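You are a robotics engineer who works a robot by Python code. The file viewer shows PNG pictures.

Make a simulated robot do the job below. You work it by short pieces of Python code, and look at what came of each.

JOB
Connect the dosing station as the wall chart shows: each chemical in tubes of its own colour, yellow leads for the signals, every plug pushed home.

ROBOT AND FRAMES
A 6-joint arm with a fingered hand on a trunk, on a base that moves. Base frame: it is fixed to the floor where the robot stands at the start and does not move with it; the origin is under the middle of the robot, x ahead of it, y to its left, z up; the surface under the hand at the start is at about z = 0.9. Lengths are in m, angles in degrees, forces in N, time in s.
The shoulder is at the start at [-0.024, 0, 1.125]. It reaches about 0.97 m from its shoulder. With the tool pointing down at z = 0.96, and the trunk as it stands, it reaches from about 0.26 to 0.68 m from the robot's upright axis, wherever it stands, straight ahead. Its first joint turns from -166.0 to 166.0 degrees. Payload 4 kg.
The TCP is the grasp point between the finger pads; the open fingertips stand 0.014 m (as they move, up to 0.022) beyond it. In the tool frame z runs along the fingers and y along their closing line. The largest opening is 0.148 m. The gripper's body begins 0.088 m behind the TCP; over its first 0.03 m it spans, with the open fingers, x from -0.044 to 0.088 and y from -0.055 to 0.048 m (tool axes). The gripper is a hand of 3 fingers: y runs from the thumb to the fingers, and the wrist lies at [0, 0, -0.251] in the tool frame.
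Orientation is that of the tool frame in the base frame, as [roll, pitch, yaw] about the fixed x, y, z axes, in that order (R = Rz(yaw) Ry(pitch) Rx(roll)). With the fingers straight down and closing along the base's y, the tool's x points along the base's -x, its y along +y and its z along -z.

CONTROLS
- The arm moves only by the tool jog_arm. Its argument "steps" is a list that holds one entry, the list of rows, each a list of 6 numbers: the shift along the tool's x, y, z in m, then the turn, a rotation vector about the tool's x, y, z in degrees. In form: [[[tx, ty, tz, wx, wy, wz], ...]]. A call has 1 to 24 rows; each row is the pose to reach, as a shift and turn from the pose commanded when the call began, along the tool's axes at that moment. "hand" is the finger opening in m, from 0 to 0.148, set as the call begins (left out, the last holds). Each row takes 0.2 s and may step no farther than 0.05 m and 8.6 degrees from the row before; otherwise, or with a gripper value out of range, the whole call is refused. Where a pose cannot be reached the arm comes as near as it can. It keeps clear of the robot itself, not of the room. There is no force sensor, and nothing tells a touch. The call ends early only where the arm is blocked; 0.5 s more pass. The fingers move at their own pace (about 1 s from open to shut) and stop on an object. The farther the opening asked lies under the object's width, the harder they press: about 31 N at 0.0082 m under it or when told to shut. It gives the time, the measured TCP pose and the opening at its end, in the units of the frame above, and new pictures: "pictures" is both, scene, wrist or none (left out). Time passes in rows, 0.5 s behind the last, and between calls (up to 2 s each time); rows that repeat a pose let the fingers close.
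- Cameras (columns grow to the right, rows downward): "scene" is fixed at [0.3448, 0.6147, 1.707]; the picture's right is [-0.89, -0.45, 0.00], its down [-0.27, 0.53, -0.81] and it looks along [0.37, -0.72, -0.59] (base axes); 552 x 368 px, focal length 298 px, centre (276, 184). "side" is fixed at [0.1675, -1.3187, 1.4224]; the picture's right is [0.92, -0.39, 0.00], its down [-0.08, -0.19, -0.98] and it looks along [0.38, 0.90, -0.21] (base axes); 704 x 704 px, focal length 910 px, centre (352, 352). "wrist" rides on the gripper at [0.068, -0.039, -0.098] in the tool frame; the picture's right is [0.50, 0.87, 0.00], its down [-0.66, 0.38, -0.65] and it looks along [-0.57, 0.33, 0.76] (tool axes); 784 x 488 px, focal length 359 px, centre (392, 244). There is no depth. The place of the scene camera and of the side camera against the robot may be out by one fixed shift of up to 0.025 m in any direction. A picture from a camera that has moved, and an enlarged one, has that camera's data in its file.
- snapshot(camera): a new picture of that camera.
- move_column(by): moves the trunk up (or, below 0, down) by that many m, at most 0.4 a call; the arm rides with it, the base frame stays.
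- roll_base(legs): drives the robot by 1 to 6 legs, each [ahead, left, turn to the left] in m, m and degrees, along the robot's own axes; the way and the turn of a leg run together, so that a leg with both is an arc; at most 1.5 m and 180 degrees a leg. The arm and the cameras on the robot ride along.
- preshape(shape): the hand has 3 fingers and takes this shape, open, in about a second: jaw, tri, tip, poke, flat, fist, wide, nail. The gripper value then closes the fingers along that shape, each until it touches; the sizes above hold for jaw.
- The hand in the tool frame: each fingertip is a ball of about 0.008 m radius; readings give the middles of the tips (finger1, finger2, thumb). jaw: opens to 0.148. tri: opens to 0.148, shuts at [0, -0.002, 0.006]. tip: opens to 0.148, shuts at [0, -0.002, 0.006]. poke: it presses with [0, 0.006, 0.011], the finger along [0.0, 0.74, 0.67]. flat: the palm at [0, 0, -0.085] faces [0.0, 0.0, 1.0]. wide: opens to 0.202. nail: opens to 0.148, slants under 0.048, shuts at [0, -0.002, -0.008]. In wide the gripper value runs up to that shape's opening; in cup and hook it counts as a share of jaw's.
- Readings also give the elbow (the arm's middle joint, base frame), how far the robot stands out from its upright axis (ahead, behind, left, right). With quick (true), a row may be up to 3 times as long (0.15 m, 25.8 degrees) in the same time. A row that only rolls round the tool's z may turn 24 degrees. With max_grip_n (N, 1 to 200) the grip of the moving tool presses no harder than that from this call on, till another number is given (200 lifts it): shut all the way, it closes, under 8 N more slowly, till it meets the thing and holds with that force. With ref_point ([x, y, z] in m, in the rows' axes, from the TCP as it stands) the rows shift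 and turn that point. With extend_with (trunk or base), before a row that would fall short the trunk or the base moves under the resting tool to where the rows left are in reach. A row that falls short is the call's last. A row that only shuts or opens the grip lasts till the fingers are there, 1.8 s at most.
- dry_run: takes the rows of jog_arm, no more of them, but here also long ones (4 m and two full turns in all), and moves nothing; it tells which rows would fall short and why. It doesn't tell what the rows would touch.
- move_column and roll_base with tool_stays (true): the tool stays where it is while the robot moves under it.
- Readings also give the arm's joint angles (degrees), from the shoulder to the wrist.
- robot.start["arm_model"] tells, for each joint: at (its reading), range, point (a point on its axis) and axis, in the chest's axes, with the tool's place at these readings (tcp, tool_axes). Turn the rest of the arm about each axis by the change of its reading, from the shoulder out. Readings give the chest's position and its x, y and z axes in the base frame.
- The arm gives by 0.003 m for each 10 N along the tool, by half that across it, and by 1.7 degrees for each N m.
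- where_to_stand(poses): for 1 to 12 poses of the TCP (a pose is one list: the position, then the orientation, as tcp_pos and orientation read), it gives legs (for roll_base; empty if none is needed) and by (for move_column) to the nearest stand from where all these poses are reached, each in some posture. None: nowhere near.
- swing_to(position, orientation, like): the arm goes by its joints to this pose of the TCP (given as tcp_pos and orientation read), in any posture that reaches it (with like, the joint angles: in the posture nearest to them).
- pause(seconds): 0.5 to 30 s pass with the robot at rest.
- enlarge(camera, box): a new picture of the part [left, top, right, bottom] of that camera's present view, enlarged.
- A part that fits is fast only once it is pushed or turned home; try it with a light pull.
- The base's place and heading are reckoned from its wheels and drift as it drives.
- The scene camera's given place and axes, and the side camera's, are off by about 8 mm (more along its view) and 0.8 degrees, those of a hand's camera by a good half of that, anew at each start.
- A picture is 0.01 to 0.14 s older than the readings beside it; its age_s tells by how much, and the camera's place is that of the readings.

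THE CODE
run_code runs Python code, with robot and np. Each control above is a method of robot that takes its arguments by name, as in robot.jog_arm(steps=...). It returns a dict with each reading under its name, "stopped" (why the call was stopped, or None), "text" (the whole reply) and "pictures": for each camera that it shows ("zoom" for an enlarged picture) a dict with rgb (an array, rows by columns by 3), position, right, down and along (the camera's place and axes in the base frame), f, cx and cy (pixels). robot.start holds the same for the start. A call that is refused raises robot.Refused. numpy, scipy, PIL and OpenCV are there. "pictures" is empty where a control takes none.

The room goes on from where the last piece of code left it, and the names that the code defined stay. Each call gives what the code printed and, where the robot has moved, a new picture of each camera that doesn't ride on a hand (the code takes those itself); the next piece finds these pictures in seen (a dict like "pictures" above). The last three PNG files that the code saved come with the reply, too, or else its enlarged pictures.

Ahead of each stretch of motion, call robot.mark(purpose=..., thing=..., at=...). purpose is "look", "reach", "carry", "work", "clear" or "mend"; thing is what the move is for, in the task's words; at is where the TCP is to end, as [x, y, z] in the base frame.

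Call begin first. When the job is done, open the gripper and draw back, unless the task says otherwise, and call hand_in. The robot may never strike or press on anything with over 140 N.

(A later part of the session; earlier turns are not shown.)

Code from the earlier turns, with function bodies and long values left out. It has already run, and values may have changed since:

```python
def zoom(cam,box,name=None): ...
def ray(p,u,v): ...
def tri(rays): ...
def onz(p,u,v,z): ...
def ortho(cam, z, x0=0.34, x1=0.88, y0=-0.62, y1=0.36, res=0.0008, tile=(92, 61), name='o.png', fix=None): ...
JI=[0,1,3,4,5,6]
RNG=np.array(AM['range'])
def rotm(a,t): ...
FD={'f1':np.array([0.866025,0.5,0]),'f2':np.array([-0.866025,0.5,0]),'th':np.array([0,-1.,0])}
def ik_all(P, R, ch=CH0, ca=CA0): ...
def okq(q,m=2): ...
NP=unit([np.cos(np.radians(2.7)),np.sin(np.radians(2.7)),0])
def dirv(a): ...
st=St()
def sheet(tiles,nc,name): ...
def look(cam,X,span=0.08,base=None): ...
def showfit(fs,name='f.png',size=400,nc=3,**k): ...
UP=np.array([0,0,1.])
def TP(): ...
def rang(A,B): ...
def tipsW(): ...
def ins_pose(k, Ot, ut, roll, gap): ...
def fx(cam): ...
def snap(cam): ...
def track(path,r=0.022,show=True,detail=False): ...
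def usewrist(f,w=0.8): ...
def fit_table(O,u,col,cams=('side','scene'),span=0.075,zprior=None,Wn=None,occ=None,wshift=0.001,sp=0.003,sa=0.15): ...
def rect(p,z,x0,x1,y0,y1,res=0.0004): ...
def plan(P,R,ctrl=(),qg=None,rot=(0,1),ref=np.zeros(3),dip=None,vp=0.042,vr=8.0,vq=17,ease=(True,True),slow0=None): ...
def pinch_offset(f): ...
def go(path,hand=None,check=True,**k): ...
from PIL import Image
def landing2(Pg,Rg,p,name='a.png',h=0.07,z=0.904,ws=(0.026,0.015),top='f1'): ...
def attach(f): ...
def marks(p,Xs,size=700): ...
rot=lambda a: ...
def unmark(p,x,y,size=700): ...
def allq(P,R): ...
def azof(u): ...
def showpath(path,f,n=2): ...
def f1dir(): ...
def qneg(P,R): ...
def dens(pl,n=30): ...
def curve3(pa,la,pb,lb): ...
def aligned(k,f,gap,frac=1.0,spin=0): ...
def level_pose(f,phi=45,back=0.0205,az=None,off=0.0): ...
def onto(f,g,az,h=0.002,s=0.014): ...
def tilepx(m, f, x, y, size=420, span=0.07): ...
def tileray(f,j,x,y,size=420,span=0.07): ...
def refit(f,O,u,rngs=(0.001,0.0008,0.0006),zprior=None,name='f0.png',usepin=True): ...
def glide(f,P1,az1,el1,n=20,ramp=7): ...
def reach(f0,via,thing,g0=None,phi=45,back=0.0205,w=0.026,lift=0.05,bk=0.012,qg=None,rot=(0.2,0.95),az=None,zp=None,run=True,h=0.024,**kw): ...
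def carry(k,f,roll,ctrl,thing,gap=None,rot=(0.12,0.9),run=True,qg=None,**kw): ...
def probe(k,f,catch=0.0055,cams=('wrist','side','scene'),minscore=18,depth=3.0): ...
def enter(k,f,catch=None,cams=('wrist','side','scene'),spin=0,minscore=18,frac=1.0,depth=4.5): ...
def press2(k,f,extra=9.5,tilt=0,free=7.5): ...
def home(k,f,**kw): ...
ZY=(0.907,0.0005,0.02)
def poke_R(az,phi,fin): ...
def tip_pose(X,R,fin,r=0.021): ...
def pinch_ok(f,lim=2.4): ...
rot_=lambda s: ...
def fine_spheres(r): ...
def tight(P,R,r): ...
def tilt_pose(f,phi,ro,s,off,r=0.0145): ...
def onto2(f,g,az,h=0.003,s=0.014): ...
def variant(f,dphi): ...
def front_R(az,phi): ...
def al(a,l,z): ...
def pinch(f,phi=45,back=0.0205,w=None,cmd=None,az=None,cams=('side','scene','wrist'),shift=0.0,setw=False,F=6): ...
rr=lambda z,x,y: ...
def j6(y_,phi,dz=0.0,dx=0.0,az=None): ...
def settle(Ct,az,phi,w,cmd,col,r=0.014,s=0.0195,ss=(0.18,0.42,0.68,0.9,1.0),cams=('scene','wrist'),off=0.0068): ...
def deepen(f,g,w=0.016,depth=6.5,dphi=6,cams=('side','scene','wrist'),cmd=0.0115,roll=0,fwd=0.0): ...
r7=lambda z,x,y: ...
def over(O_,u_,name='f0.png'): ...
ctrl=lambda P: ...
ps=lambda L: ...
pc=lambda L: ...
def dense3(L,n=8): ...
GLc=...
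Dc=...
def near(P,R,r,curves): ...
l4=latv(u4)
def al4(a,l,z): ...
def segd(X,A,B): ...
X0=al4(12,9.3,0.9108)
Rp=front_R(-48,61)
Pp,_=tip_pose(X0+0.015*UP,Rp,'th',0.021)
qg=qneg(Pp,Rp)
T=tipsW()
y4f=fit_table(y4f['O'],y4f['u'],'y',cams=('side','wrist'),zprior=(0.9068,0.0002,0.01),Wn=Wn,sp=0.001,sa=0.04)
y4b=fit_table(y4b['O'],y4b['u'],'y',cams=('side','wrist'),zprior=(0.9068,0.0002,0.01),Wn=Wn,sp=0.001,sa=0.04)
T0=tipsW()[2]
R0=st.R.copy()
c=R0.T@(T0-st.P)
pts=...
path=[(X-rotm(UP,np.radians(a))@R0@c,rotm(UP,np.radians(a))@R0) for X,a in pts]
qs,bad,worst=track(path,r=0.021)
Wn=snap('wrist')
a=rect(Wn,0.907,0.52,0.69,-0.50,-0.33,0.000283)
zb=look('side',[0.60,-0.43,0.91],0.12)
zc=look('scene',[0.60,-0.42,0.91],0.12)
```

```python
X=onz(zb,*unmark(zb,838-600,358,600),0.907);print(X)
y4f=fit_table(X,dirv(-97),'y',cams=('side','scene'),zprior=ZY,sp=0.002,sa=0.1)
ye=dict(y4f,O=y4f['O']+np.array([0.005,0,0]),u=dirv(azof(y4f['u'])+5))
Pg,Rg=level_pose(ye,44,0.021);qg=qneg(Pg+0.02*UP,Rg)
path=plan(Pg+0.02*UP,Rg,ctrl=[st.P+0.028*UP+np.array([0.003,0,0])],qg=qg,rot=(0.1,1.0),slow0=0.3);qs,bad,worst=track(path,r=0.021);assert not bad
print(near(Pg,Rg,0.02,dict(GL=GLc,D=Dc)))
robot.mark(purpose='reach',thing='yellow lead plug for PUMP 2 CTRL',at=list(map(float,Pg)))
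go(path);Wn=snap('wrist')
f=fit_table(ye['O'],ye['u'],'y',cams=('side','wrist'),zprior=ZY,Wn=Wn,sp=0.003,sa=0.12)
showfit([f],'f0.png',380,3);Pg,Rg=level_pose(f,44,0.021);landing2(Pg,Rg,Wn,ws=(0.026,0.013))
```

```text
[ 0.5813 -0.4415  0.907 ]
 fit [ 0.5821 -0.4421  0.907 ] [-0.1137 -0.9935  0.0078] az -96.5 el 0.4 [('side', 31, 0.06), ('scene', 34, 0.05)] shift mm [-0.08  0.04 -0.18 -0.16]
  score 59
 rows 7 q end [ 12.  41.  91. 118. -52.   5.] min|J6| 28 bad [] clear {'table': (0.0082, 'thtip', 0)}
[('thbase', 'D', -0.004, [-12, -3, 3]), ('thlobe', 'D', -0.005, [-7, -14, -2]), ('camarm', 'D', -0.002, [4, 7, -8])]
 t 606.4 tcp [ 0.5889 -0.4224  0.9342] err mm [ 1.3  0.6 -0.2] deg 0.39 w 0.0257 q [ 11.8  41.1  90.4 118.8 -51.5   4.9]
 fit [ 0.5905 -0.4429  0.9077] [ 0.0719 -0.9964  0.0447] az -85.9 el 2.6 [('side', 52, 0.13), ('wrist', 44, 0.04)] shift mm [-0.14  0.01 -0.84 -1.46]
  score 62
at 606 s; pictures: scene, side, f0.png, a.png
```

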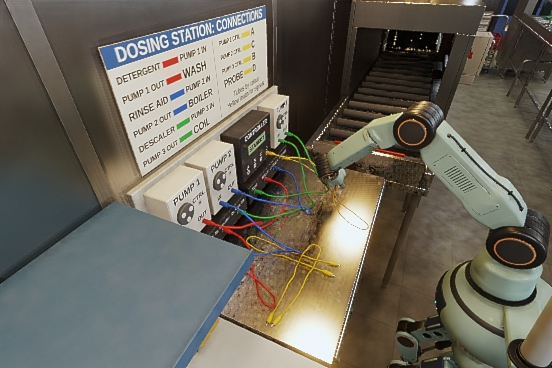

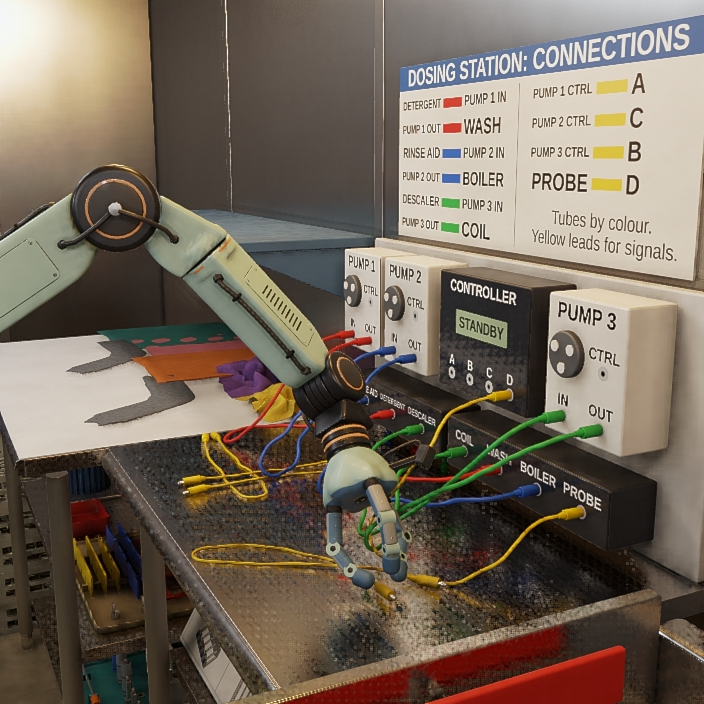

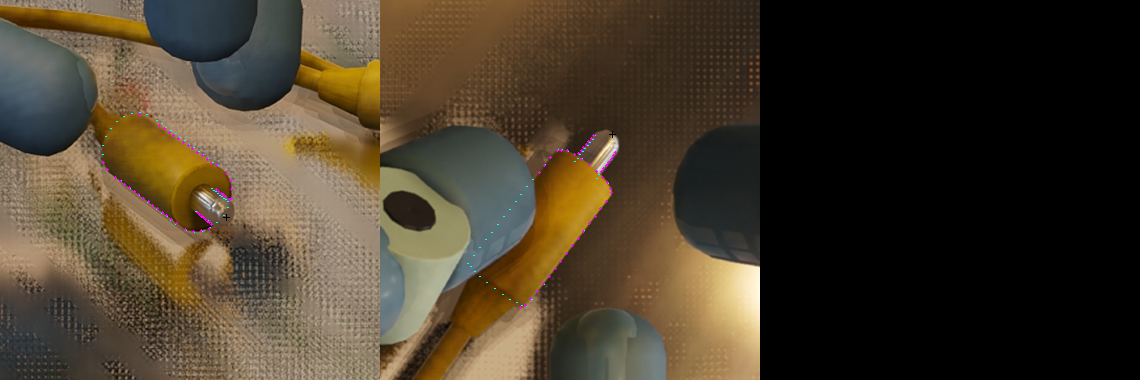

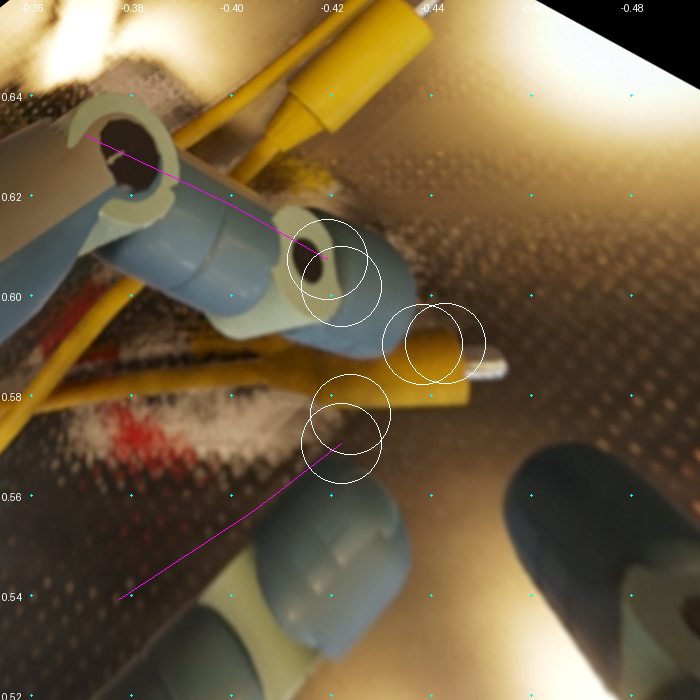

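```python
f=dict(f,u=dirv(azof(f['u'])));f['O'][2]=0.9068
import copy
def preview(Pg,Rg,qg0,fn):
    sv=(st.P,st.R,st.q);st.P,st.R,st.q=Pg,Rg,qg0
    try: return fn()
    finally: st.P,st.R,st.q=sv
Pg,Rg=level_pose(f,44,0.022);q0=qneg(Pg,Rg);fs=dict(f,Ot=Rg.T@(f['O']-Pg),ut=Rg.T@f['u'])
k='B';ro=-22
def qpos(P,R):
    c=[q for q in ik_all(P,R,st.ch,st.ca) if okq(q,3) and q[5]>0];return c[0] if c else None
P,R=ins_pose(k,fs['Ot'],fs['ut'],ro,0.0205);qg=qpos(P,R)
ctrl=lambda P:[st.P+np.array([-0.04,-0.01,0.07]),np.array([0.52,-0.33,1.14]),np.array([0.66,-0.20,1.16]),P-0.04*NP+0.004*UP]
def pv():
    path=plan(P,R,ctrl=ctrl(P),qg=qg,rot=(0.12,0.9),slow0=0.8,vp=0.046,vr=8.4);track(path,r=0.014);showpath(path,fs,1);print([[(a,b,c) for a,b,c,_ in near(*p_,0.014,dict(GL=GLc,D=Dc))] for p_ in path])
preview(Pg,Rg,q0,pv)
```

```text
rows 16 q end [13. 34. 77. 61. 32.  9.] min|J6| 1 bad [] clear {'table': (0.0054, 'f2tip', 0), 'panel': (0.0172, 'f1tip', 15)}
0 [ 0.5838 -0.4232  0.9241] [ 12.  40.  96. 112. -46.   8.] az -86 el 0 f1 up 0.72
1 [ 0.5749 -0.4202  0.9455] [ 12.  36.  99. 112. -46.   8.] az -86 el 0 f1 up 0.72
2 [ 0.5658 -0.4074  0.9801] [ 12.  29. 105. 108. -43.  10.] az -82 el 0 f1 up 0.72
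3 [ 0.5632 -0.391   1.0088] [ 12.  23. 112. 101. -37.  12.] az -74 el 0 f1 up 0.72
4 [ 0.5655 -0.371   1.0356] [ 12.  17. 117.  95. -31.  14.] az -67 el 0 f1 up 0.71
5 [ 0.5728 -0.3482  1.0598] [ 12.  12. 120.  89. -25.  17.] az -60 el 0 f1 up 0.71
6 [ 0.5856 -0.3232  1.0808] [ 12.   9. 121.  83. -19.  19.] az -53 el 1 f1 up 0.70
7 [ 0.6044 -0.2962  1.098 ] [ 11.   7. 120.  79. -12.  19.] az -46 el 0 f1 up 0.68
8 [ 0.6281 -0.2697  1.1098] [ 11.   7. 118.  79.  -5.  15.] az -38 el -0 f1 up 0.67
9 [ 0.6553 -0.2455  1.1157] [ 11.   9. 114.  79.   1.  11.] az -30 el -0 f1 up 0.67
10 [ 0.6849 -0.2243  1.1163] [ 12.  13. 109.  79.   8.   7.] az -23 el -0 f1 up 0.66
11 [ 0.7162 -0.2066  1.1121] [ 12.  17. 102.  77.  15.   4.] az -15 el 0 f1 up 0.66
12 [ 0.747  -0.1934  1.1045] [13. 23. 94. 70. 23.  6.] az -7 el -0 f1 up 0.66
13 [ 0.7719 -0.1859  1.0965] [13. 28. 85. 63. 30.  9.] az 0 el -1 f1 up 0.65
14 [ 0.7922 -0.1821  1.09  ] [13. 32. 80. 61. 32.  9.] az 3 el -1 f1 up 0.66
15 [ 0.8048 -0.181   1.0872] [13. 34. 77. 61. 32.  9.] az 3 el -0 f1 up 0.67
[[('thbase', 'D', -0.009), ('thprox', 'GL', -0.002), ('thprox', 'D', 0.002), ('thlobe', 'D', 0.0), ('cam', 'D', -0.001)], [('thpip', 'GL', -0.008), ('thprox', 'D', -0.008)], [], [], [], [], [], [], [], [], [], [], [], [], [], []]
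at 606 s; pictures: none, as the robot has not moved
```

```python
usewrist(dict(pics=f['pics'],sh=f['sh']),0.5)
f=pinch(f,phi=44,back=0.0215,w=0.026,cams=('side','wrist'),F=5)
Image.open('f0.png').save('b.png')
if pinch_offset(f)[0]<3.3 and f['score']>25:
    f['u']=dirv(azof(f['u']));attach(f)
    ctrl=lambda P:[st.P+np.array([-0.06,-0.015,0.06]),np.array([0.52,-0.33,1.14]),np.array([0.66,-0.20,1.16]),P-0.04*NP+0.004*UP]
    f=carry(k,f,ro,ctrl,'yellow lead plug to controller B',qg=qpos(*ins_pose(k,f['Ot'],f['ut'],ro,0.0205)),vp=0.046,vr=8.4)
    Image.open('f0.png').save('a.png')
    if f['score']>30 and pinch_offset(f)[0]<5.5:
        robot.mark(purpose='work',thing='yellow lead plug into controller B',at=list(map(float,aligned(k,f,0.0)[0])))
        f=enter(k,f,depth=5.5);print(f['in'])
```

```text
t 607.3 tcp [ 0.5889 -0.4242  0.9204] err mm [-0.1 -1.   0.8] deg 0.23 w 0.0279 q [ 12.2  40.9  94.3 112.4 -46.6   7.2]
  open [[0.3, 0.6, 23.8], [-21.6, -18.4, 2.0], [-21.8, 18.5, 2.6]]
 t 608.3 tcp [ 0.5882 -0.4246  0.9175] err mm [-0.7 -0.4  0.3] deg 0.09 w 0.0107 q [ 12.3  41.1  94.5 111.9 -46.4   7.7]
f1 r  9.4 t -0.2 z  3.8 | f2 r 14.7 t -1.3 z  6.6 | th r 11.1 t -0.3 z  4.0 [0.9216 0.9085 0.9105]
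 fit [ 0.5895 -0.4465  0.9083] [ 0.1569 -0.9876  0.0061] az -81.0 el 0.3 [('side', 35, 0.07), ('wrist', 15, 0.06)] shift mm [-0.02  0.03 -0.07 -0.06]
  score 42
[[-12.5, 1.6, 13.4], [-22.6, -11.2, 0.3], [-22.1, 11.7, 2.4]] (np.float64(1.3545996134643237), np.float64(-22.34835871837208))
 rows 15 q end [13. 34. 77. 60. 32. 17.] min|J6| 2 bad [] clear {'table': (0.0077, 'thtip', 0), 'panel': (0.0188, 'f1tip', 14)}
 t 611.8 tcp [ 0.8028 -0.1787  1.0902] err mm [-0.3  1.8  0.7] deg 0.23 w 0.0086 q [12.6 33.5 77.5 60.7 32.1 16.7]
f1 r  9.2 t -1.3 z  4.0 | f2 r 14.7 t -1.3 z  6.6 | th r 12.3 t -0.1 z  6.1
 sock B off mm [-0.43  0.47]
 fit [ 0.8244 -0.1754  1.0805] [ 0.9973 -0.0031  0.0731] az -0.2 el 4.2 [('wrist', 19, 0.05), ('side', 24, 0.05), ('scene', 25, 0.12)] shift mm [ 0.02  0.05 -0.02 -0.02 -0.17  0.09]
 front face rel mm [-20.86   1.86   0.07] pin tip [-11.4    1.35   0.76] yaw -3.0 pitch 4.2 phi 49.3 tips [[-11.1, -4.2, 14.3], [-22.1, -11.2, -2.8], [-20.8, 10.0, 8.4]] score 55
(np.float64(2.8581034153561826), np.float64(-21.44300479205306))
 t 612.5 tcp [ 0.812  -0.1821  1.0911] err mm [-0.  -0.8 -0.6] deg 0.05 w 0.0094 q [13.2 37.2 68.4 49.8 39.8 27. ]
 sock B off mm [0.27 0.65]
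 fit [ 0.8325 -0.1774  1.0799] [0.999  0.0211 0.0396] az 1.2 el 2.3 [('wrist', 24, 0.05), ('side', 25, 0.07), ('scene', 27, 0.16)] shift mm [ 0.03 -0.   -0.02  0.   -0.01  0.04]
 front face rel mm [-12.81  -0.59  -0.5 ] pin tip [-3.32 -0.87 -0.12] yaw -1.7 pitch 2.3 phi 52.0 tips [[-10.2, -6.2, 14.0], [-21.8, -12.1, -2.1], [-20.7, 9.2, 9.1]] score 59
f1 r  9.5 t  0.3 z  4.1 | f2 r 14.7 t -1.3 z  6.6 | th r 12.3 t -0.1 z  6.1 (np.float64(3.783307420728253), np.float64(-21.237895108932857))
 t 613.8 tcp [ 0.8207 -0.1803  1.0922] err mm [-0.1  0.4  1. ] deg 0.07 w 0.0087 q [12.8 38.6 65.6 48.4 40.4 28.9]
 fit [ 0.84   -0.1763  1.0821] [ 0.949  -0.0665 -0.3082] az -4.0 el -18.0 [('wrist', 6, 0.06), ('side', 12, 0.27), ('scene', 12, 0.5)] shift mm [-0.1  -0.11 -0.    0.01  0.   -0.05]
 front face rel mm [-5.3   0.21  1.7 ] pin tip [ 3.67 -0.88 -1.23] yaw -6.5 pitch -18.0 phi 37.1 tips [[-12.3, -6.5, 9.1], [-19.2, -10.3, -5.6], [-20.6, 4.2, 1.1]] score 16
f1 r  9.5 t  0.3 z  4.1 | f2 r  9.9 t -0.0 z  4.1 | th r  8.4 t  0.1 z  5.3 (np.float64(-0.042866445301345174), np.float64(-19.899596872529383))
  not in yet
False
at 614 s; pictures: scene, side, a.png, f0.png, f1.png
```

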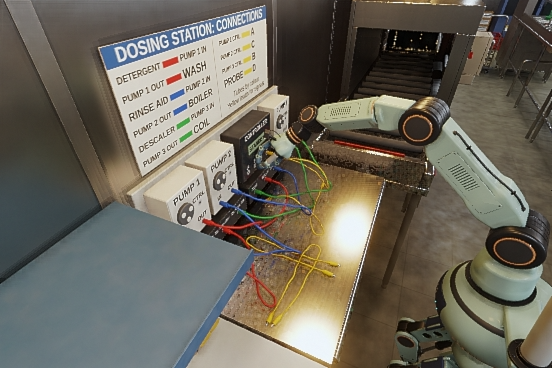

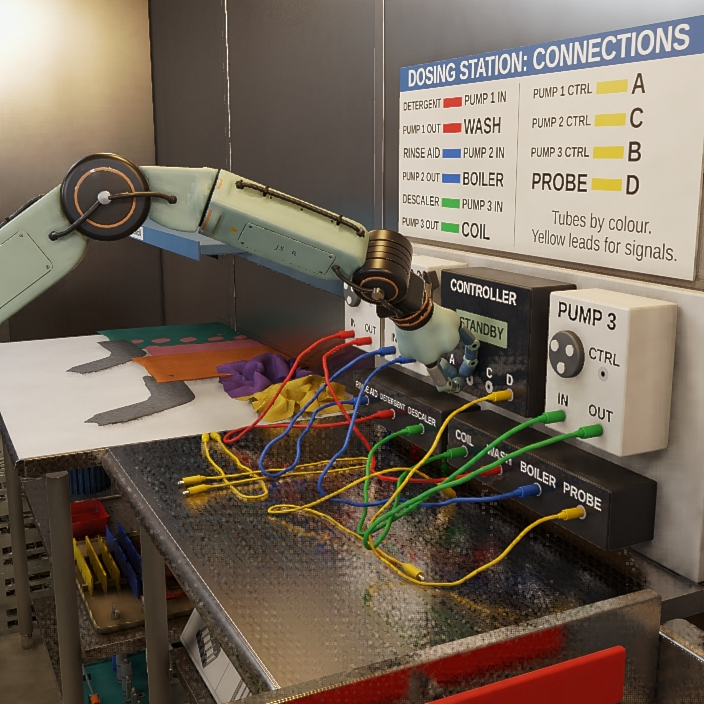

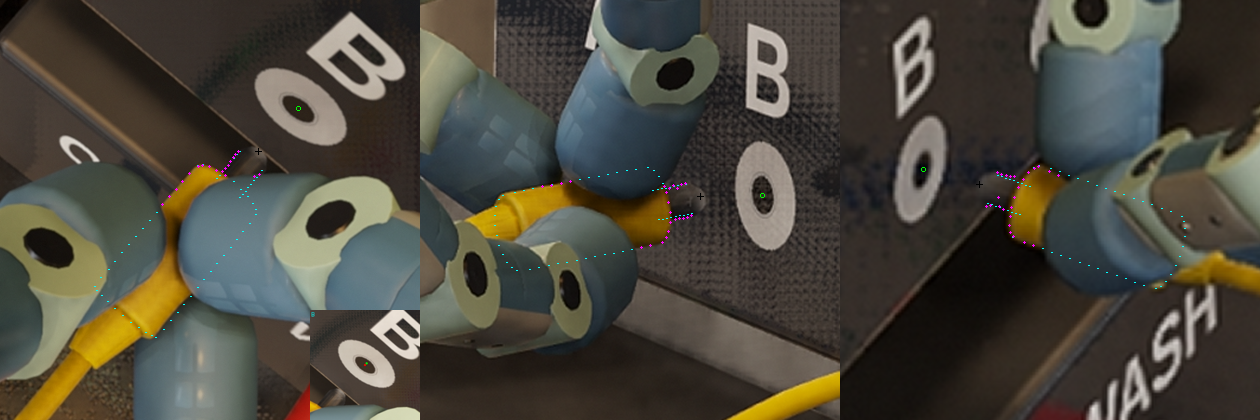

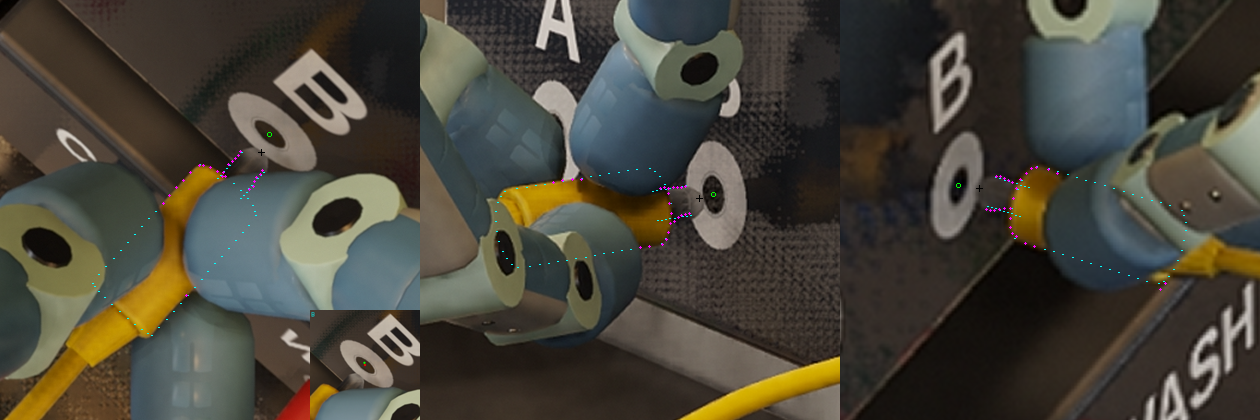

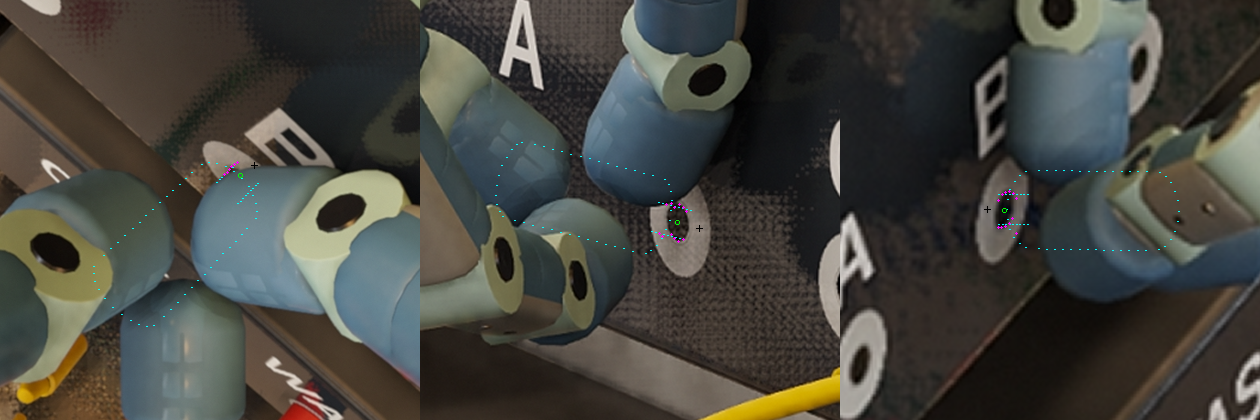

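```python
_=ortho('scene',0.904,0.38,0.88,-0.56,0.06,0.0005,name='a.png',fix=fx('scene'))
z=zoom('side',[250,430,510,610],'b.png')
Wn=snap('wrist');Image.fromarray(Wn['rgb']).save('c.png')
```

```text
at 614 s; pictures: a.png, b.png, c.png
```

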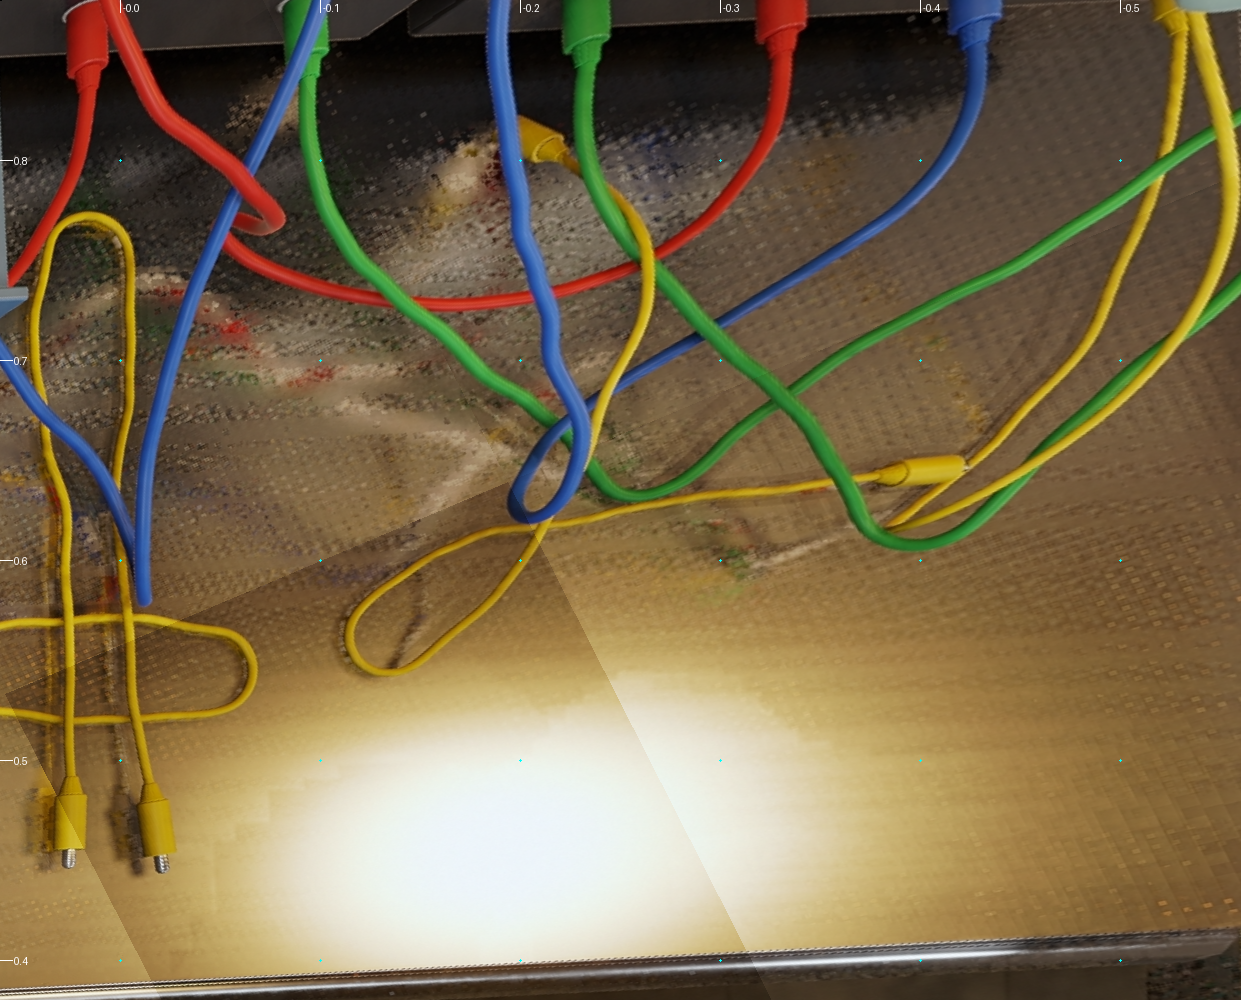

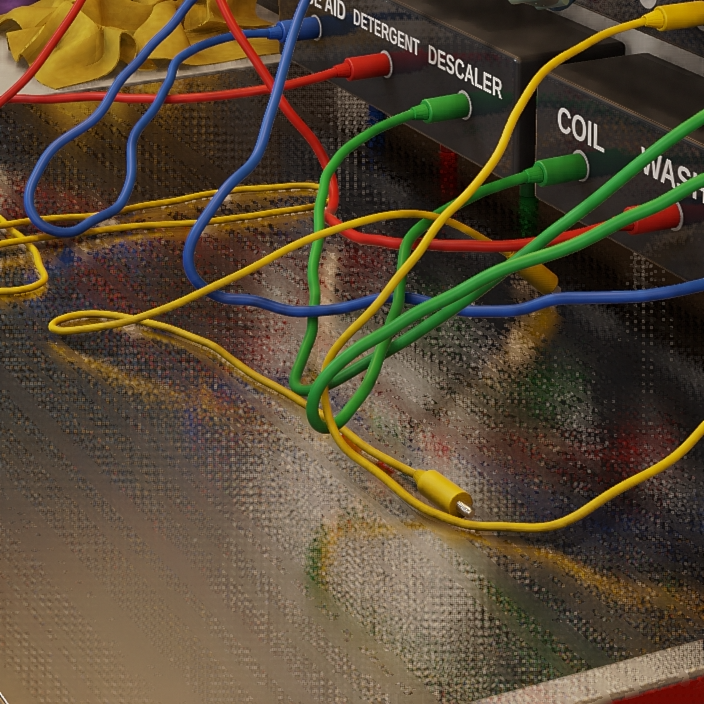

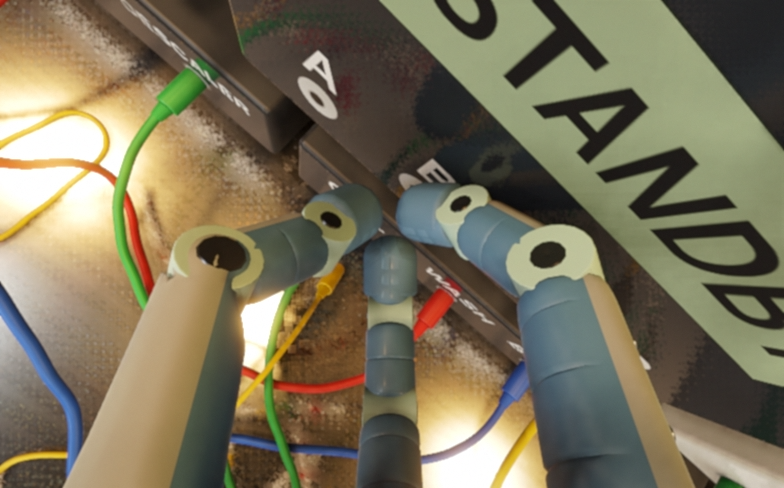

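```python
zs=look('side',[0.58,-0.15,0.92],0.16);zc=look('scene',[0.58,-0.15,0.92],0.13)
sheet([marks(zs,[],700),marks(zc,[],700)],2,'a.png')
```

```text
at 614 s; pictures: a.png
```

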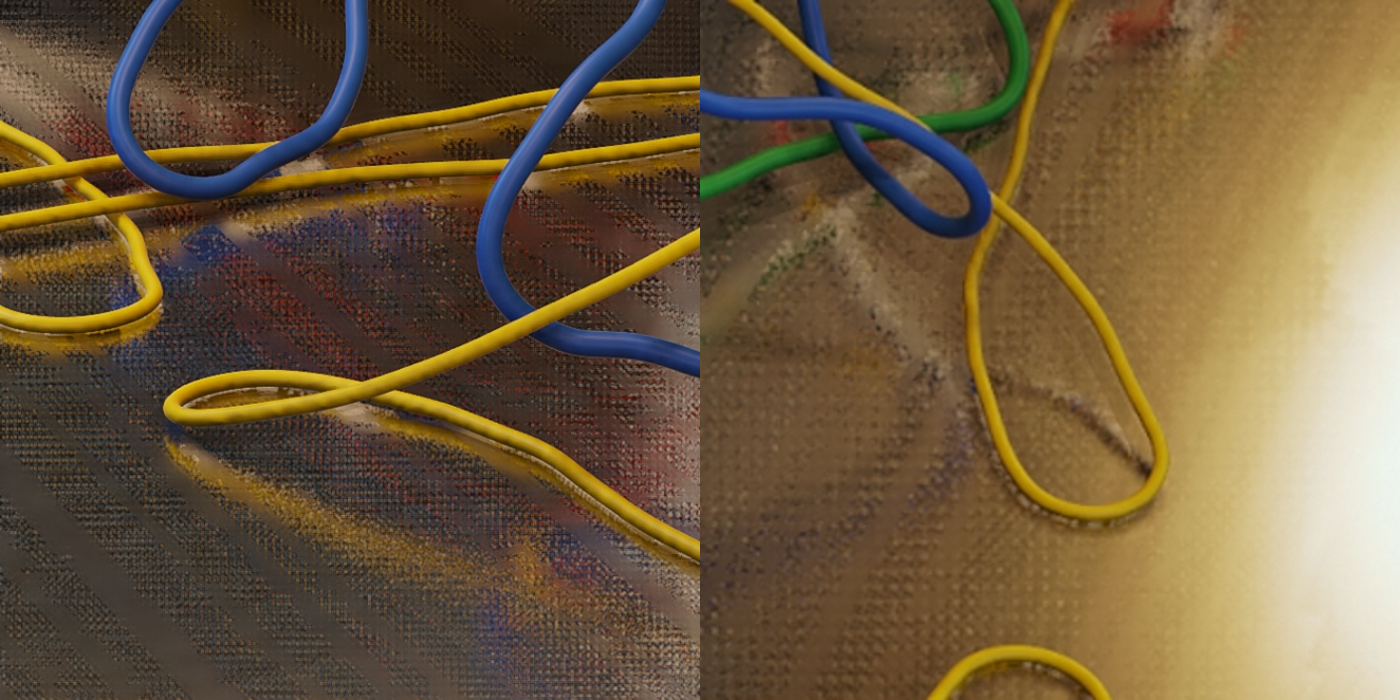

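```python
import inspect
names=[n for n,v in globals().items() if inspect.isfunction(v)]
print(names)
s=robot.snapshot(camera='scene'); d=robot.snapshot(camera='side'); w=robot.snapshot(camera='wrist')
from PIL import Image
Image.fromarray(s['pictures']['scene']['rgb']).resize((1104,736)).save('a.png')
Image.fromarray(d['pictures']['side']['rgb']).save('b.png')
Image.fromarray(w['pictures']['wrist']['rgb']).save('c.png')
```

```text
['zoom', 'least_squares', 'ray', 'proj', 'tri', 'onz', 'onx', 'pose_of', 'wr_tool', 'ortho', 'rotm', 'fk', 'unit', 'grasp_R', 'ik', 'wrap', 'ik_all', 'okq', 'dirv', 'table', 'upd', 'zoom_at', 'norm_uv', 'dark_centre', 'camdict', 'sheet', 'Rc_of', 'fixcam', 'snap', 'look', 'dims', 'score', 'frame_u', 'segdist', 'silh', 'locpts', 'match', 'mres', 'fitplug', 'overlay', 'showfit', 'fitdims', 'jointpt', 'handobs', 'nproj', 'BA', 'TP', 'finger_pts', 'hand_spheres', 'clear_of', 'clearance', 'bez', 'rang', 'resample', 'smooth', 'plan', 'track', 'rows_of', 'go', 'best_q', 'pinch_tool', 'grasp_pose', 'tipr', 'occluders', 'sockobs', 'tipsW', 'rel_tips', 'inhand', 'ins_pose', 'rolls', 'PF', 'anchor', 'relm', 'aligned', 'rel', 'axial_pose', 'fx', 'fit_table', 'from_clicks', 'wnom', 'fuse', 'renom', 'usewrist', 'close', 'coarse', 'fit2', 'shelf_hides', 'rect', 'drawhand', 'flatgrasp', 'dry', 'pinch_offset', 'tips_at', 'plug_spheres', 'finger_clear', '_clear_of', 'fn', 'tipstr', 'ps', 'landing', 'seat', 'landing2', 'topdir', 'latv', 'grasp_az', 'colmask', 'tubeline', 'tubefit', 'over', 'attach', 'tubeview', 'about', 'rot', 'pc', 'marks', 'unmark', 'cage_pose', 'enter', 'press', 'tug', 'allq', 'leave', 'pinch', 'azof', 'onto', 'hop', 'anvil_rel', 'deepen', 'regrip', 'centre', 'up_pose', 'showpath', 'flow', 'edge_clear', 'cage', 'f1dir', 'qneg', 'dens', 'curve3',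 'probe', 'level_pose', 'pinch2', 'tilepx', 'tileray', 'refit', 'glide', 'reach', 'carry', 'press2', 'home', 'poke_R', 'tip_pose', 'pinch_ok', 'rot_', 'fine_spheres', 'tight', 'tilt_pose', 'onto2', 'variant', 'ctrl', 'front_R', 'al', 'rr', 'j6', 'settle', 'r7', 'dense3', 'near', 'al4', 'segd', 'preview', 'qpos', 'pv']
at 614 s; pictures: a.png, b.png, c.png
```

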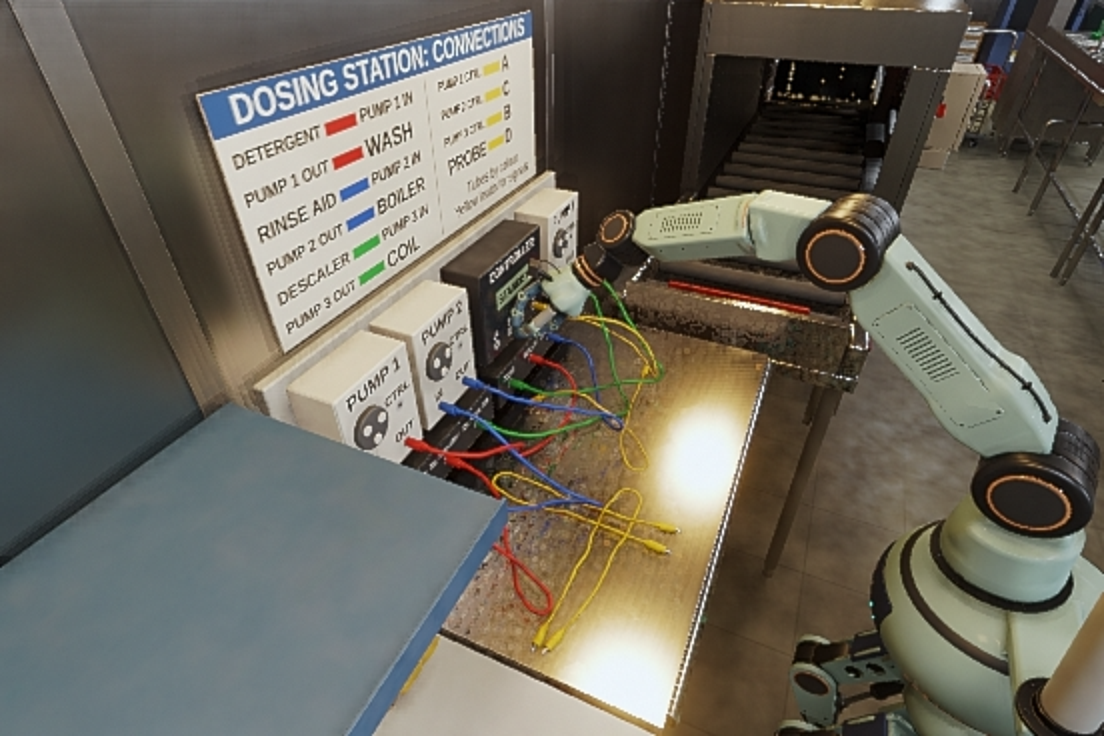

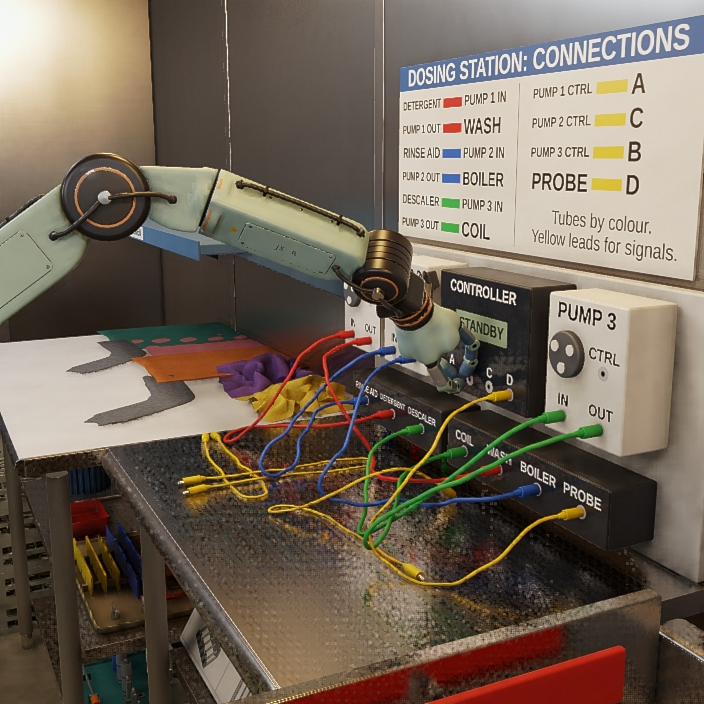

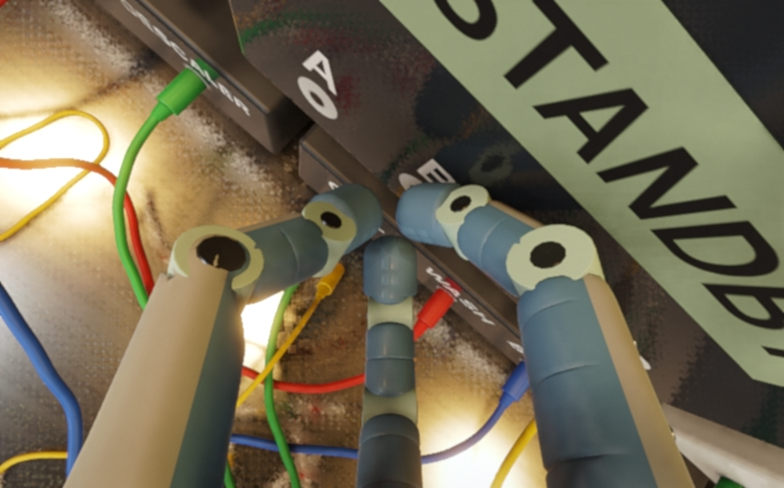

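```python
X=np.array([0.60,-0.17,0.92])
zs=look('side',X,0.2); zc=look('scene',X,0.25)
sheet([marks(zs,[]),marks(zc,[])],2,'a.png')
zs2=look('side',[0.69,-0.25,0.94],0.42); zc2=look('scene',[0.69,-0.25,0.94],0.42)
sheet([marks(zs2,[]),marks(zc2,[])],2,'b.png')
```

```text
at 614 s; pictures: a.png, b.png
```

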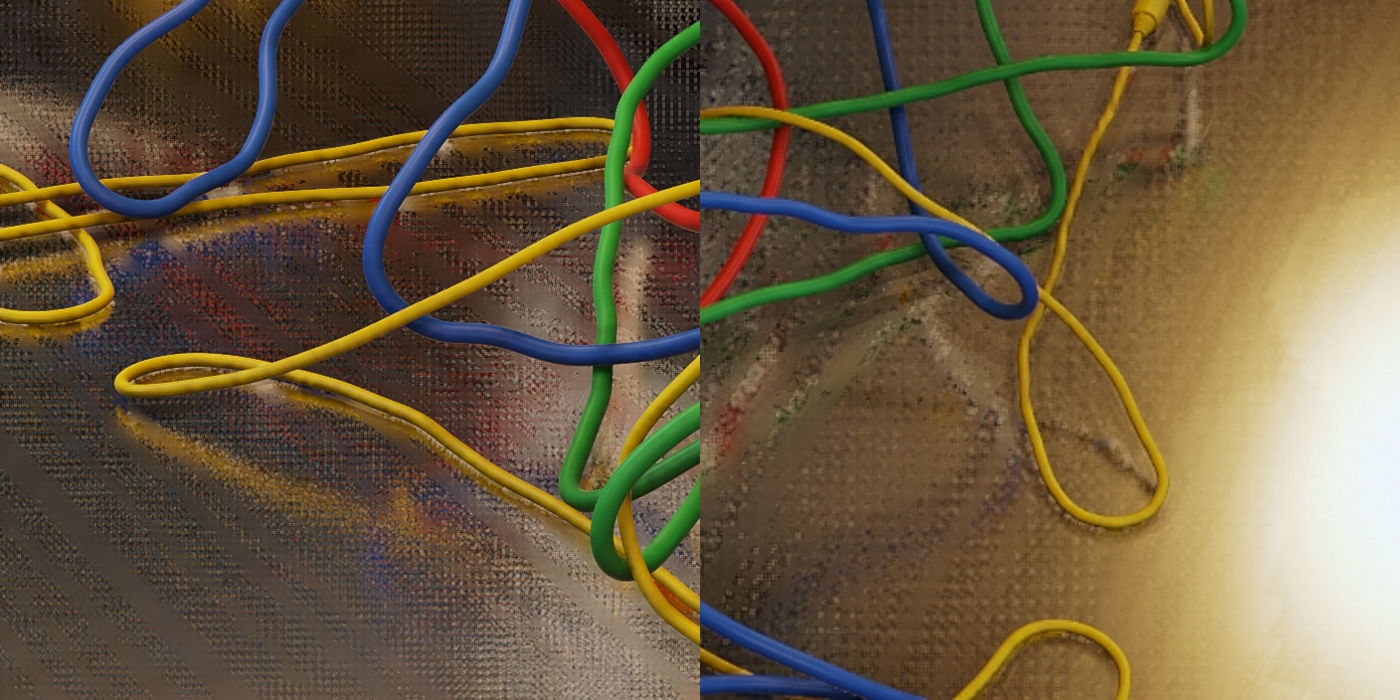

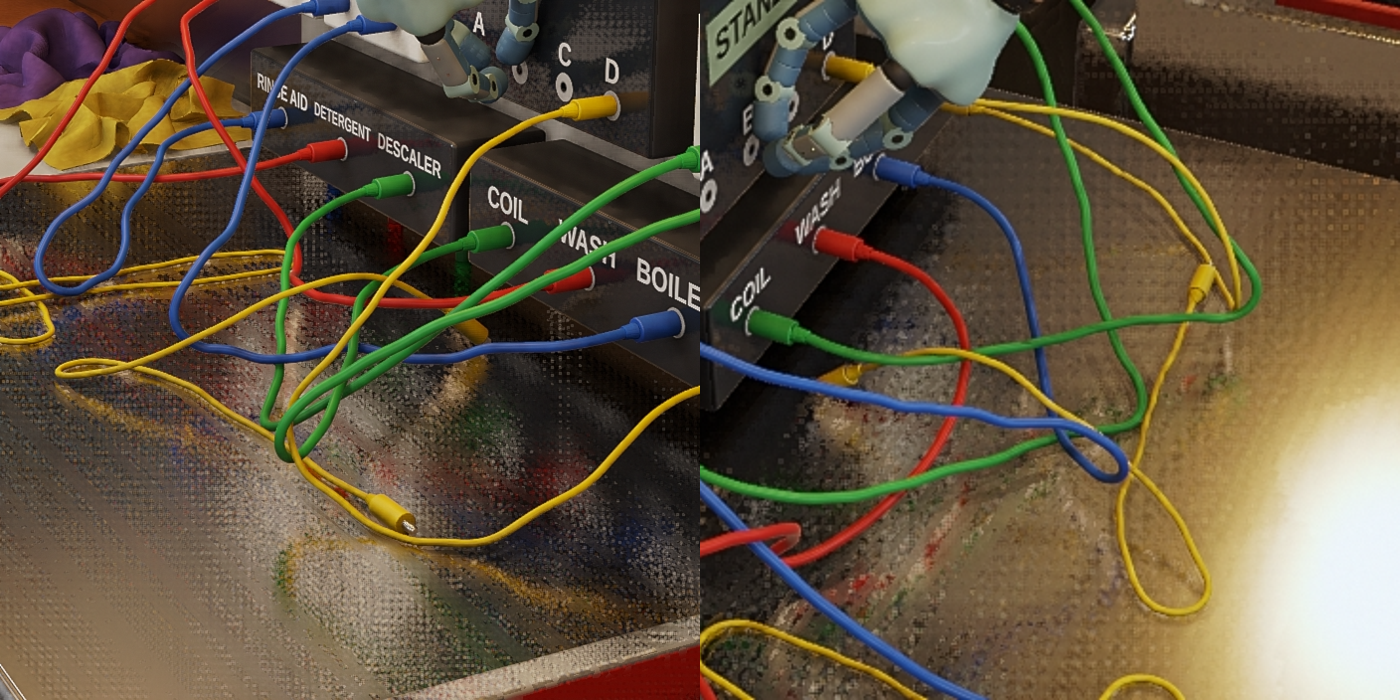

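```python
U=lambda z,L:[unmark(z,x,y,700) for x,y in L]
scF=[(360,505),(385,520),(405,522),(440,510),(457,495),(462,478),(455,452),(440,420),(400,355),(360,310),(330,280),(290,238),(230,205),(160,145),(90,115)]
scB=[(405,522),(360,505),(335,450),(324,380),(328,330),(352,280),(368,220),(400,120),(435,45)]
print('F');curve3(zs,U(zs,[(120,383),(130,391),(150,392),(200,386),(235,379),(270,370),(305,357),(340,342),(420,305),(500,265),(600,215),(690,188)]),zc,U(zc,scF))
print('B');curve3(zs,U(zs,[(130,371),(150,363),(200,357),(260,365),(320,382),(400,412),(470,455),(580,520)]),zc,U(zc,scB))
print('blue');curve3(zs,U(zs,[(500,60),(440,130),(390,195),(374,250),(385,300),(420,325),(480,335),(560,355),(650,350)]),zc,U(zc,[(0,200),(100,208),(200,224),(270,232),(310,260),(330,290),(322,310),(295,310),(255,275),(225,235),(205,170),(190,60)]))
print(st.P,st.q,st.r['width'])
```

```text
F
(120.6857142857143, 385.18857142857144) [[0.544, -0.133, 0.906]]
(130.74285714285716, 393.23428571428576) [[0.545, -0.135, 0.904]]
(150.85714285714286, 394.24) [[0.554, -0.125, 0.898], [0.548, -0.145, 0.906]]
(201.14285714285717, 388.2057142857143) [[0.571, -0.122, 0.896], [0.559, -0.157, 0.911]]
(236.34285714285716, 381.16571428571433) [[0.578, -0.124, 0.896], [0.567, -0.164, 0.914]]
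(271.54285714285714, 372.11428571428576) [[0.576, -0.17, 0.918]]
(306.74285714285713, 359.04) [[0.584, -0.175, 0.922]]
(341.9428571428572, 343.95428571428573) [[0.594, -0.178, 0.927]]
(422.40000000000003, 306.74285714285713) [[0.616, -0.185, 0.936]]
(502.8571428571429, 266.51428571428573) [[0.639, -0.189, 0.947]]
(603.4285714285714, 216.22857142857143) [[0.669, -0.19, 0.958]]
(693.9428571428572, 189.07428571428574) [[0.695, -0.196, 0.964]]
B
(130.74285714285716, 373.12) [[0.554, -0.115, 0.902]]
(150.85714285714286, 365.07428571428574) [[0.557, -0.116, 0.903]]
(201.14285714285717, 359.04) [[0.573, -0.117, 0.903]]
(261.4857142857143, 367.0857142857143) [[0.586, -0.131, 0.903]]
(321.8285714285714, 384.1828571428572) [[0.598, -0.15, 0.903]]
(402.28571428571433, 414.3542857142857) [[0.612, -0.179, 0.903]]
(472.6857142857143, 457.6) [[0.618, -0.215, 0.903]]
(583.3142857142857, 522.9714285714286) [[0.628, -0.269, 0.903]]
blue
(502.8571428571429, 60.34285714285715) [[0.662, -0.133, 0.987], [0.653, -0.155, 0.995]]
(442.51428571428573, 130.74285714285716) [[0.635, -0.153, 0.976], [0.638, -0.146, 0.973]]
(392.22857142857146, 196.11428571428573) [[0.615, -0.163, 0.962], [0.621, -0.148, 0.956]]
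(376.13714285714286, 251.42857142857144) [[0.609, -0.167, 0.948], [0.612, -0.157, 0.944]]
(387.20000000000005, 301.7142857142857) [[0.611, -0.17, 0.934]]
(422.40000000000003, 326.8571428571429) [[0.615, -0.186, 0.931], [0.619, -0.175, 0.927]]
(482.7428571428572, 336.9142857142857) [[0.629, -0.198, 0.93], [0.635, -0.182, 0.924]]
(563.2, 357.02857142857147) [[0.648, -0.21, 0.926], [0.653, -0.197, 0.92]]
(653.7142857142858, 352.0) [[0.677, -0.206, 0.921], [0.673, -0.216, 0.925]]
[ 0.8207 -0.1803  1.0922] [12.8 38.6  0.  65.6 48.4 40.4 28.9] 0.0087
at 614 s; pictures: none, as the robot has not moved
```

```python
def c3(pa,la,pb,lb,tol=0.003):
    B=dens(U(pb,lb));out=[]
    for uv in U(pa,la):
        ra=ray(pa,*uv);c=[tri([ra,ray(pb,*b)]) for b in B];e=np.array([x[1][0] for x in c])
        idx=[i for i in range(len(e)) if e[i]<tol and e[i]<=e[max(0,i-1)] and e[i]<=e[min(len(e)-1,i+1)]]
        out.append([np.round(c[i][0],3).tolist() for i in idx])
    return out
L={'F':([(140,368),(200,338),(260,308),(300,288),(340,277),(370,275),(400,283),(440,302),(460,315),(487,337)],[(440,478),(430,468),(380,425),(340,392),(290,362),(250,351),(210,353),(170,365),(150,372),(110,387)]),
'coil':([(510,237),(470,243),(430,258),(390,278),(365,305),(353,350),(340,410),(320,445),(295,458)],[(55,320),(100,333),(160,357),(220,358),(290,350),(400,328),(500,320),(545,312)]),
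'blue':([(360,25),(300,50),(272,95),(255,170),(235,230),(195,270),(178,320)],[(-60,325),(0,352),(80,382),(180,403),(280,412),(380,428),(420,455)]),
'desc':([(410,185),(370,192),(310,220),(290,260),(283,330),(268,415)],[(-60,450),(0,470),(80,492),(160,496),(250,465),(350,437),(430,422)]),
'wash':([(590,280),(545,285),(460,302),(380,303),(310,297)],[(120,240),(165,253),(230,280),(262,330),(258,400),(220,470),(160,535),(95,562)]),
'D':([(615,107),(560,113),(490,145),(455,190),(430,240),(385,285),(345,345),(300,410),(290,440)],[(130,65),(200,85),(280,105),(380,115),(460,150),(510,215),(535,290)])}
for k,(a,b) in L.items(): print(k,c3(zs2,a,zc2,b))
for j in robot.start['arm_model']['joints'] if 'joints' in robot.start['arm_model'] else []: print(j.get('range'))
```

```text
F [[], [[0.619, -0.185, 0.935]], [[0.656, -0.191, 0.951]], [[0.682, -0.193, 0.961]], [[0.709, -0.195, 0.965]], [[0.729, -0.196, 0.964]], [[0.751, -0.194, 0.955]], [[0.783, -0.19, 0.936]], [[0.798, -0.189, 0.924]], [[0.816, -0.193, 0.908]]]
coil [[[0.845, -0.169, 0.965]], [[0.816, -0.169, 0.965]], [[0.784, -0.172, 0.96]], [[0.747, -0.189, 0.957]], [[0.715, -0.218, 0.953]], [[0.686, -0.262, 0.944]], [[0.655, -0.308, 0.93]], [[0.63, -0.335, 0.924]], [[0.608, -0.35, 0.926]]]
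blue [[[0.81, -0.014, 1.08]], [[0.761, -0.021, 1.068]], [[0.727, -0.047, 1.045]], [[0.693, -0.097, 1.01]], [[0.662, -0.137, 0.984]], [[0.626, -0.158, 0.969]], [[0.611, -0.174, 0.945]]]
desc [[[0.838, -0.04, 0.965]], [[0.806, -0.041, 0.965]], [[0.751, -0.058, 0.956]], [[0.719, -0.096, 0.943]], [[0.681, -0.171, 0.926]], [[0.638, -0.245, 0.905]]]
wash [[[0.851, -0.258, 0.963]], [[0.819, -0.257, 0.964]], [[0.764, -0.249, 0.959]], [[0.729, -0.21, 0.95]], [[0.716, -0.135, 0.931], [0.745, -0.071, 0.905]]]
D [[[0.852, -0.279, 1.08]], [[0.814, -0.277, 1.08]], [[0.758, -0.292, 1.07]], [[0.718, -0.324, 1.057]], [[0.69, -0.348, 1.039]], [[0.658, -0.356, 1.02]], [[0.633, -0.359, 0.99]], [[0.611, -0.35, 0.954]], []]
at 614 s; pictures: none, as the robot has not moved
```

```python
CV={k:dense3([c[0] for c in c3(zs2,a,zc2,b) if c]) for k,(a,b) in L.items()}
CV['blue']=dense3([c[0] for c in c3(zs2,L['blue'][0],zc2,L['blue'][1])]+[[0.615,-0.175,0.93],[0.635,-0.19,0.925],[0.673,-0.21,0.922]])
print(RNG[JI])
def cab_R(az,pitch,single):
    # cable runs along az; tool pitched toward az; 'single' finger stands on side s (+1 left)
    name,s=single;z=np.cos(np.radians(pitch))*dirv(az)-np.sin(np.radians(pitch))*UP;l=s*np.cross(UP,dirv(az))
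    A=np.stack([l,np.cross(z,l),z],1);f=FD[name];B=np.stack([f,np.cross([0,0,1.],f),[0,0,1.]],1);return A@B.T
print('now f1,f2,th',[np.round(st.R@FD[k],2) for k in FD])
G=np.array([0.697,-0.194,0.9635])
for single in [('th',1),('th',-1),('f2',1),('f2',-1),('f1',1),('f1',-1)]:
    for pitch in (70,85):
        R=cab_R(-4,pitch,single);P=G-R@(np.array([0,0,-0.003])+0.003*FD[single[0]])
        R2=cab_R(185,80,single);P2=np.array([0.59,-0.07,0.94])
        print(single,pitch,round(rang(st.R,R)),allq(P,R),allq(P2,R2),near(P,R,0.019,{k:v for k,v in CV.items() if k!='F'}))
fake=dict(O=np.array([0.45,-0.075,0.907]),u=dirv(185),col='yellow')
print(allq(*level_pose(fake,45,0.0205,185)))
```

```text
[[-164.  164.]
 [ -84.  118.]
 [   2.  147.]
 [-164.  164.]
 [-115.  115.]
 [-172.  172.]]
now f1,f2,th [array([ 0.77, -0.3 ,  0.56]), array([-0.41, -0.62, -0.67]), array([-0.36,  0.93,  0.11])]
('th', 1) 70 36 [[6, 34, 87, 3, 32, 86]] [[-6, 38, 81, -1, 63, -88]] [('f1tip', 'coil', -0.002, [4, -7, -7])]
('th', 1) 85 47 [[6, 42, 68, 1, 57, 87]] [[-6, 38, 81, -1, 63, -88]] [('f1tip', 'coil', -0.003, [6, -7, -2])]
('th', -1) 70 162 [[6, 34, 87, 2, 32, -93]] [[-6, 38, 81, -1, 63, 92]] [('f1pip', 'blue', 0.001, [-3, 10, -11])]
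('th', -1) 85 160 [[6, 42, 68, 1, 57, -92]] [[-6, 38, 81, -1, 63, 92]] []
('f2', 1) 70 140 [[6, 34, 87, 3, 32, -154]] [[-6, 38, 81, -1, 63, 32]] [('thtip', 'coil', -0.002, [4, -7, -7])]
('f2', 1) 85 144 [[6, 42, 68, 1, 57, -153]] [[-6, 38, 81, -1, 63, 32]] [('thtip', 'coil', -0.003, [6, -7, -2])]
('f2', -1) 70 51 [[6, 34, 87, 2, 32, 27]] [[-6, 38, 81, -1, 63, -148]] [('thpip', 'blue', 0.001, [-3, 10, -11])]
('f2', -1) 85 56 [[6, 42, 68, 1, 57, 28]] [[-6, 38, 81, -1, 63, -148]] []
('f1', 1) 70 105 [[6, 34, 87, 3, 32, -34]] [[-6, 38, 81, -1, 63, 152]] [('f2tip', 'coil', -0.002, [4, -7, -7])]
('f1', 1) 85 105 [[6, 42, 68, 1, 57, -33]] [[-6, 38, 81, -1, 63, 152]] [('f2tip', 'coil', -0.003, [6, -7, -2])]
('f1', -1) 70 83 [[6, 34, 87, 2, 32, 147]] [[-6, 38, 81, -1, 63, -28]] [('f2pip', 'blue', 0.001, [-3, 10, -11])]
('f1', -1) 85 90 [[6, 42, 68, 1, 57, 148]] [[-6, 38, 81, -1, 63, -28]] []
[[-7, 48, 78, 1, 91, -118]]
at 614 s; pictures: none, as the robot has not moved
```

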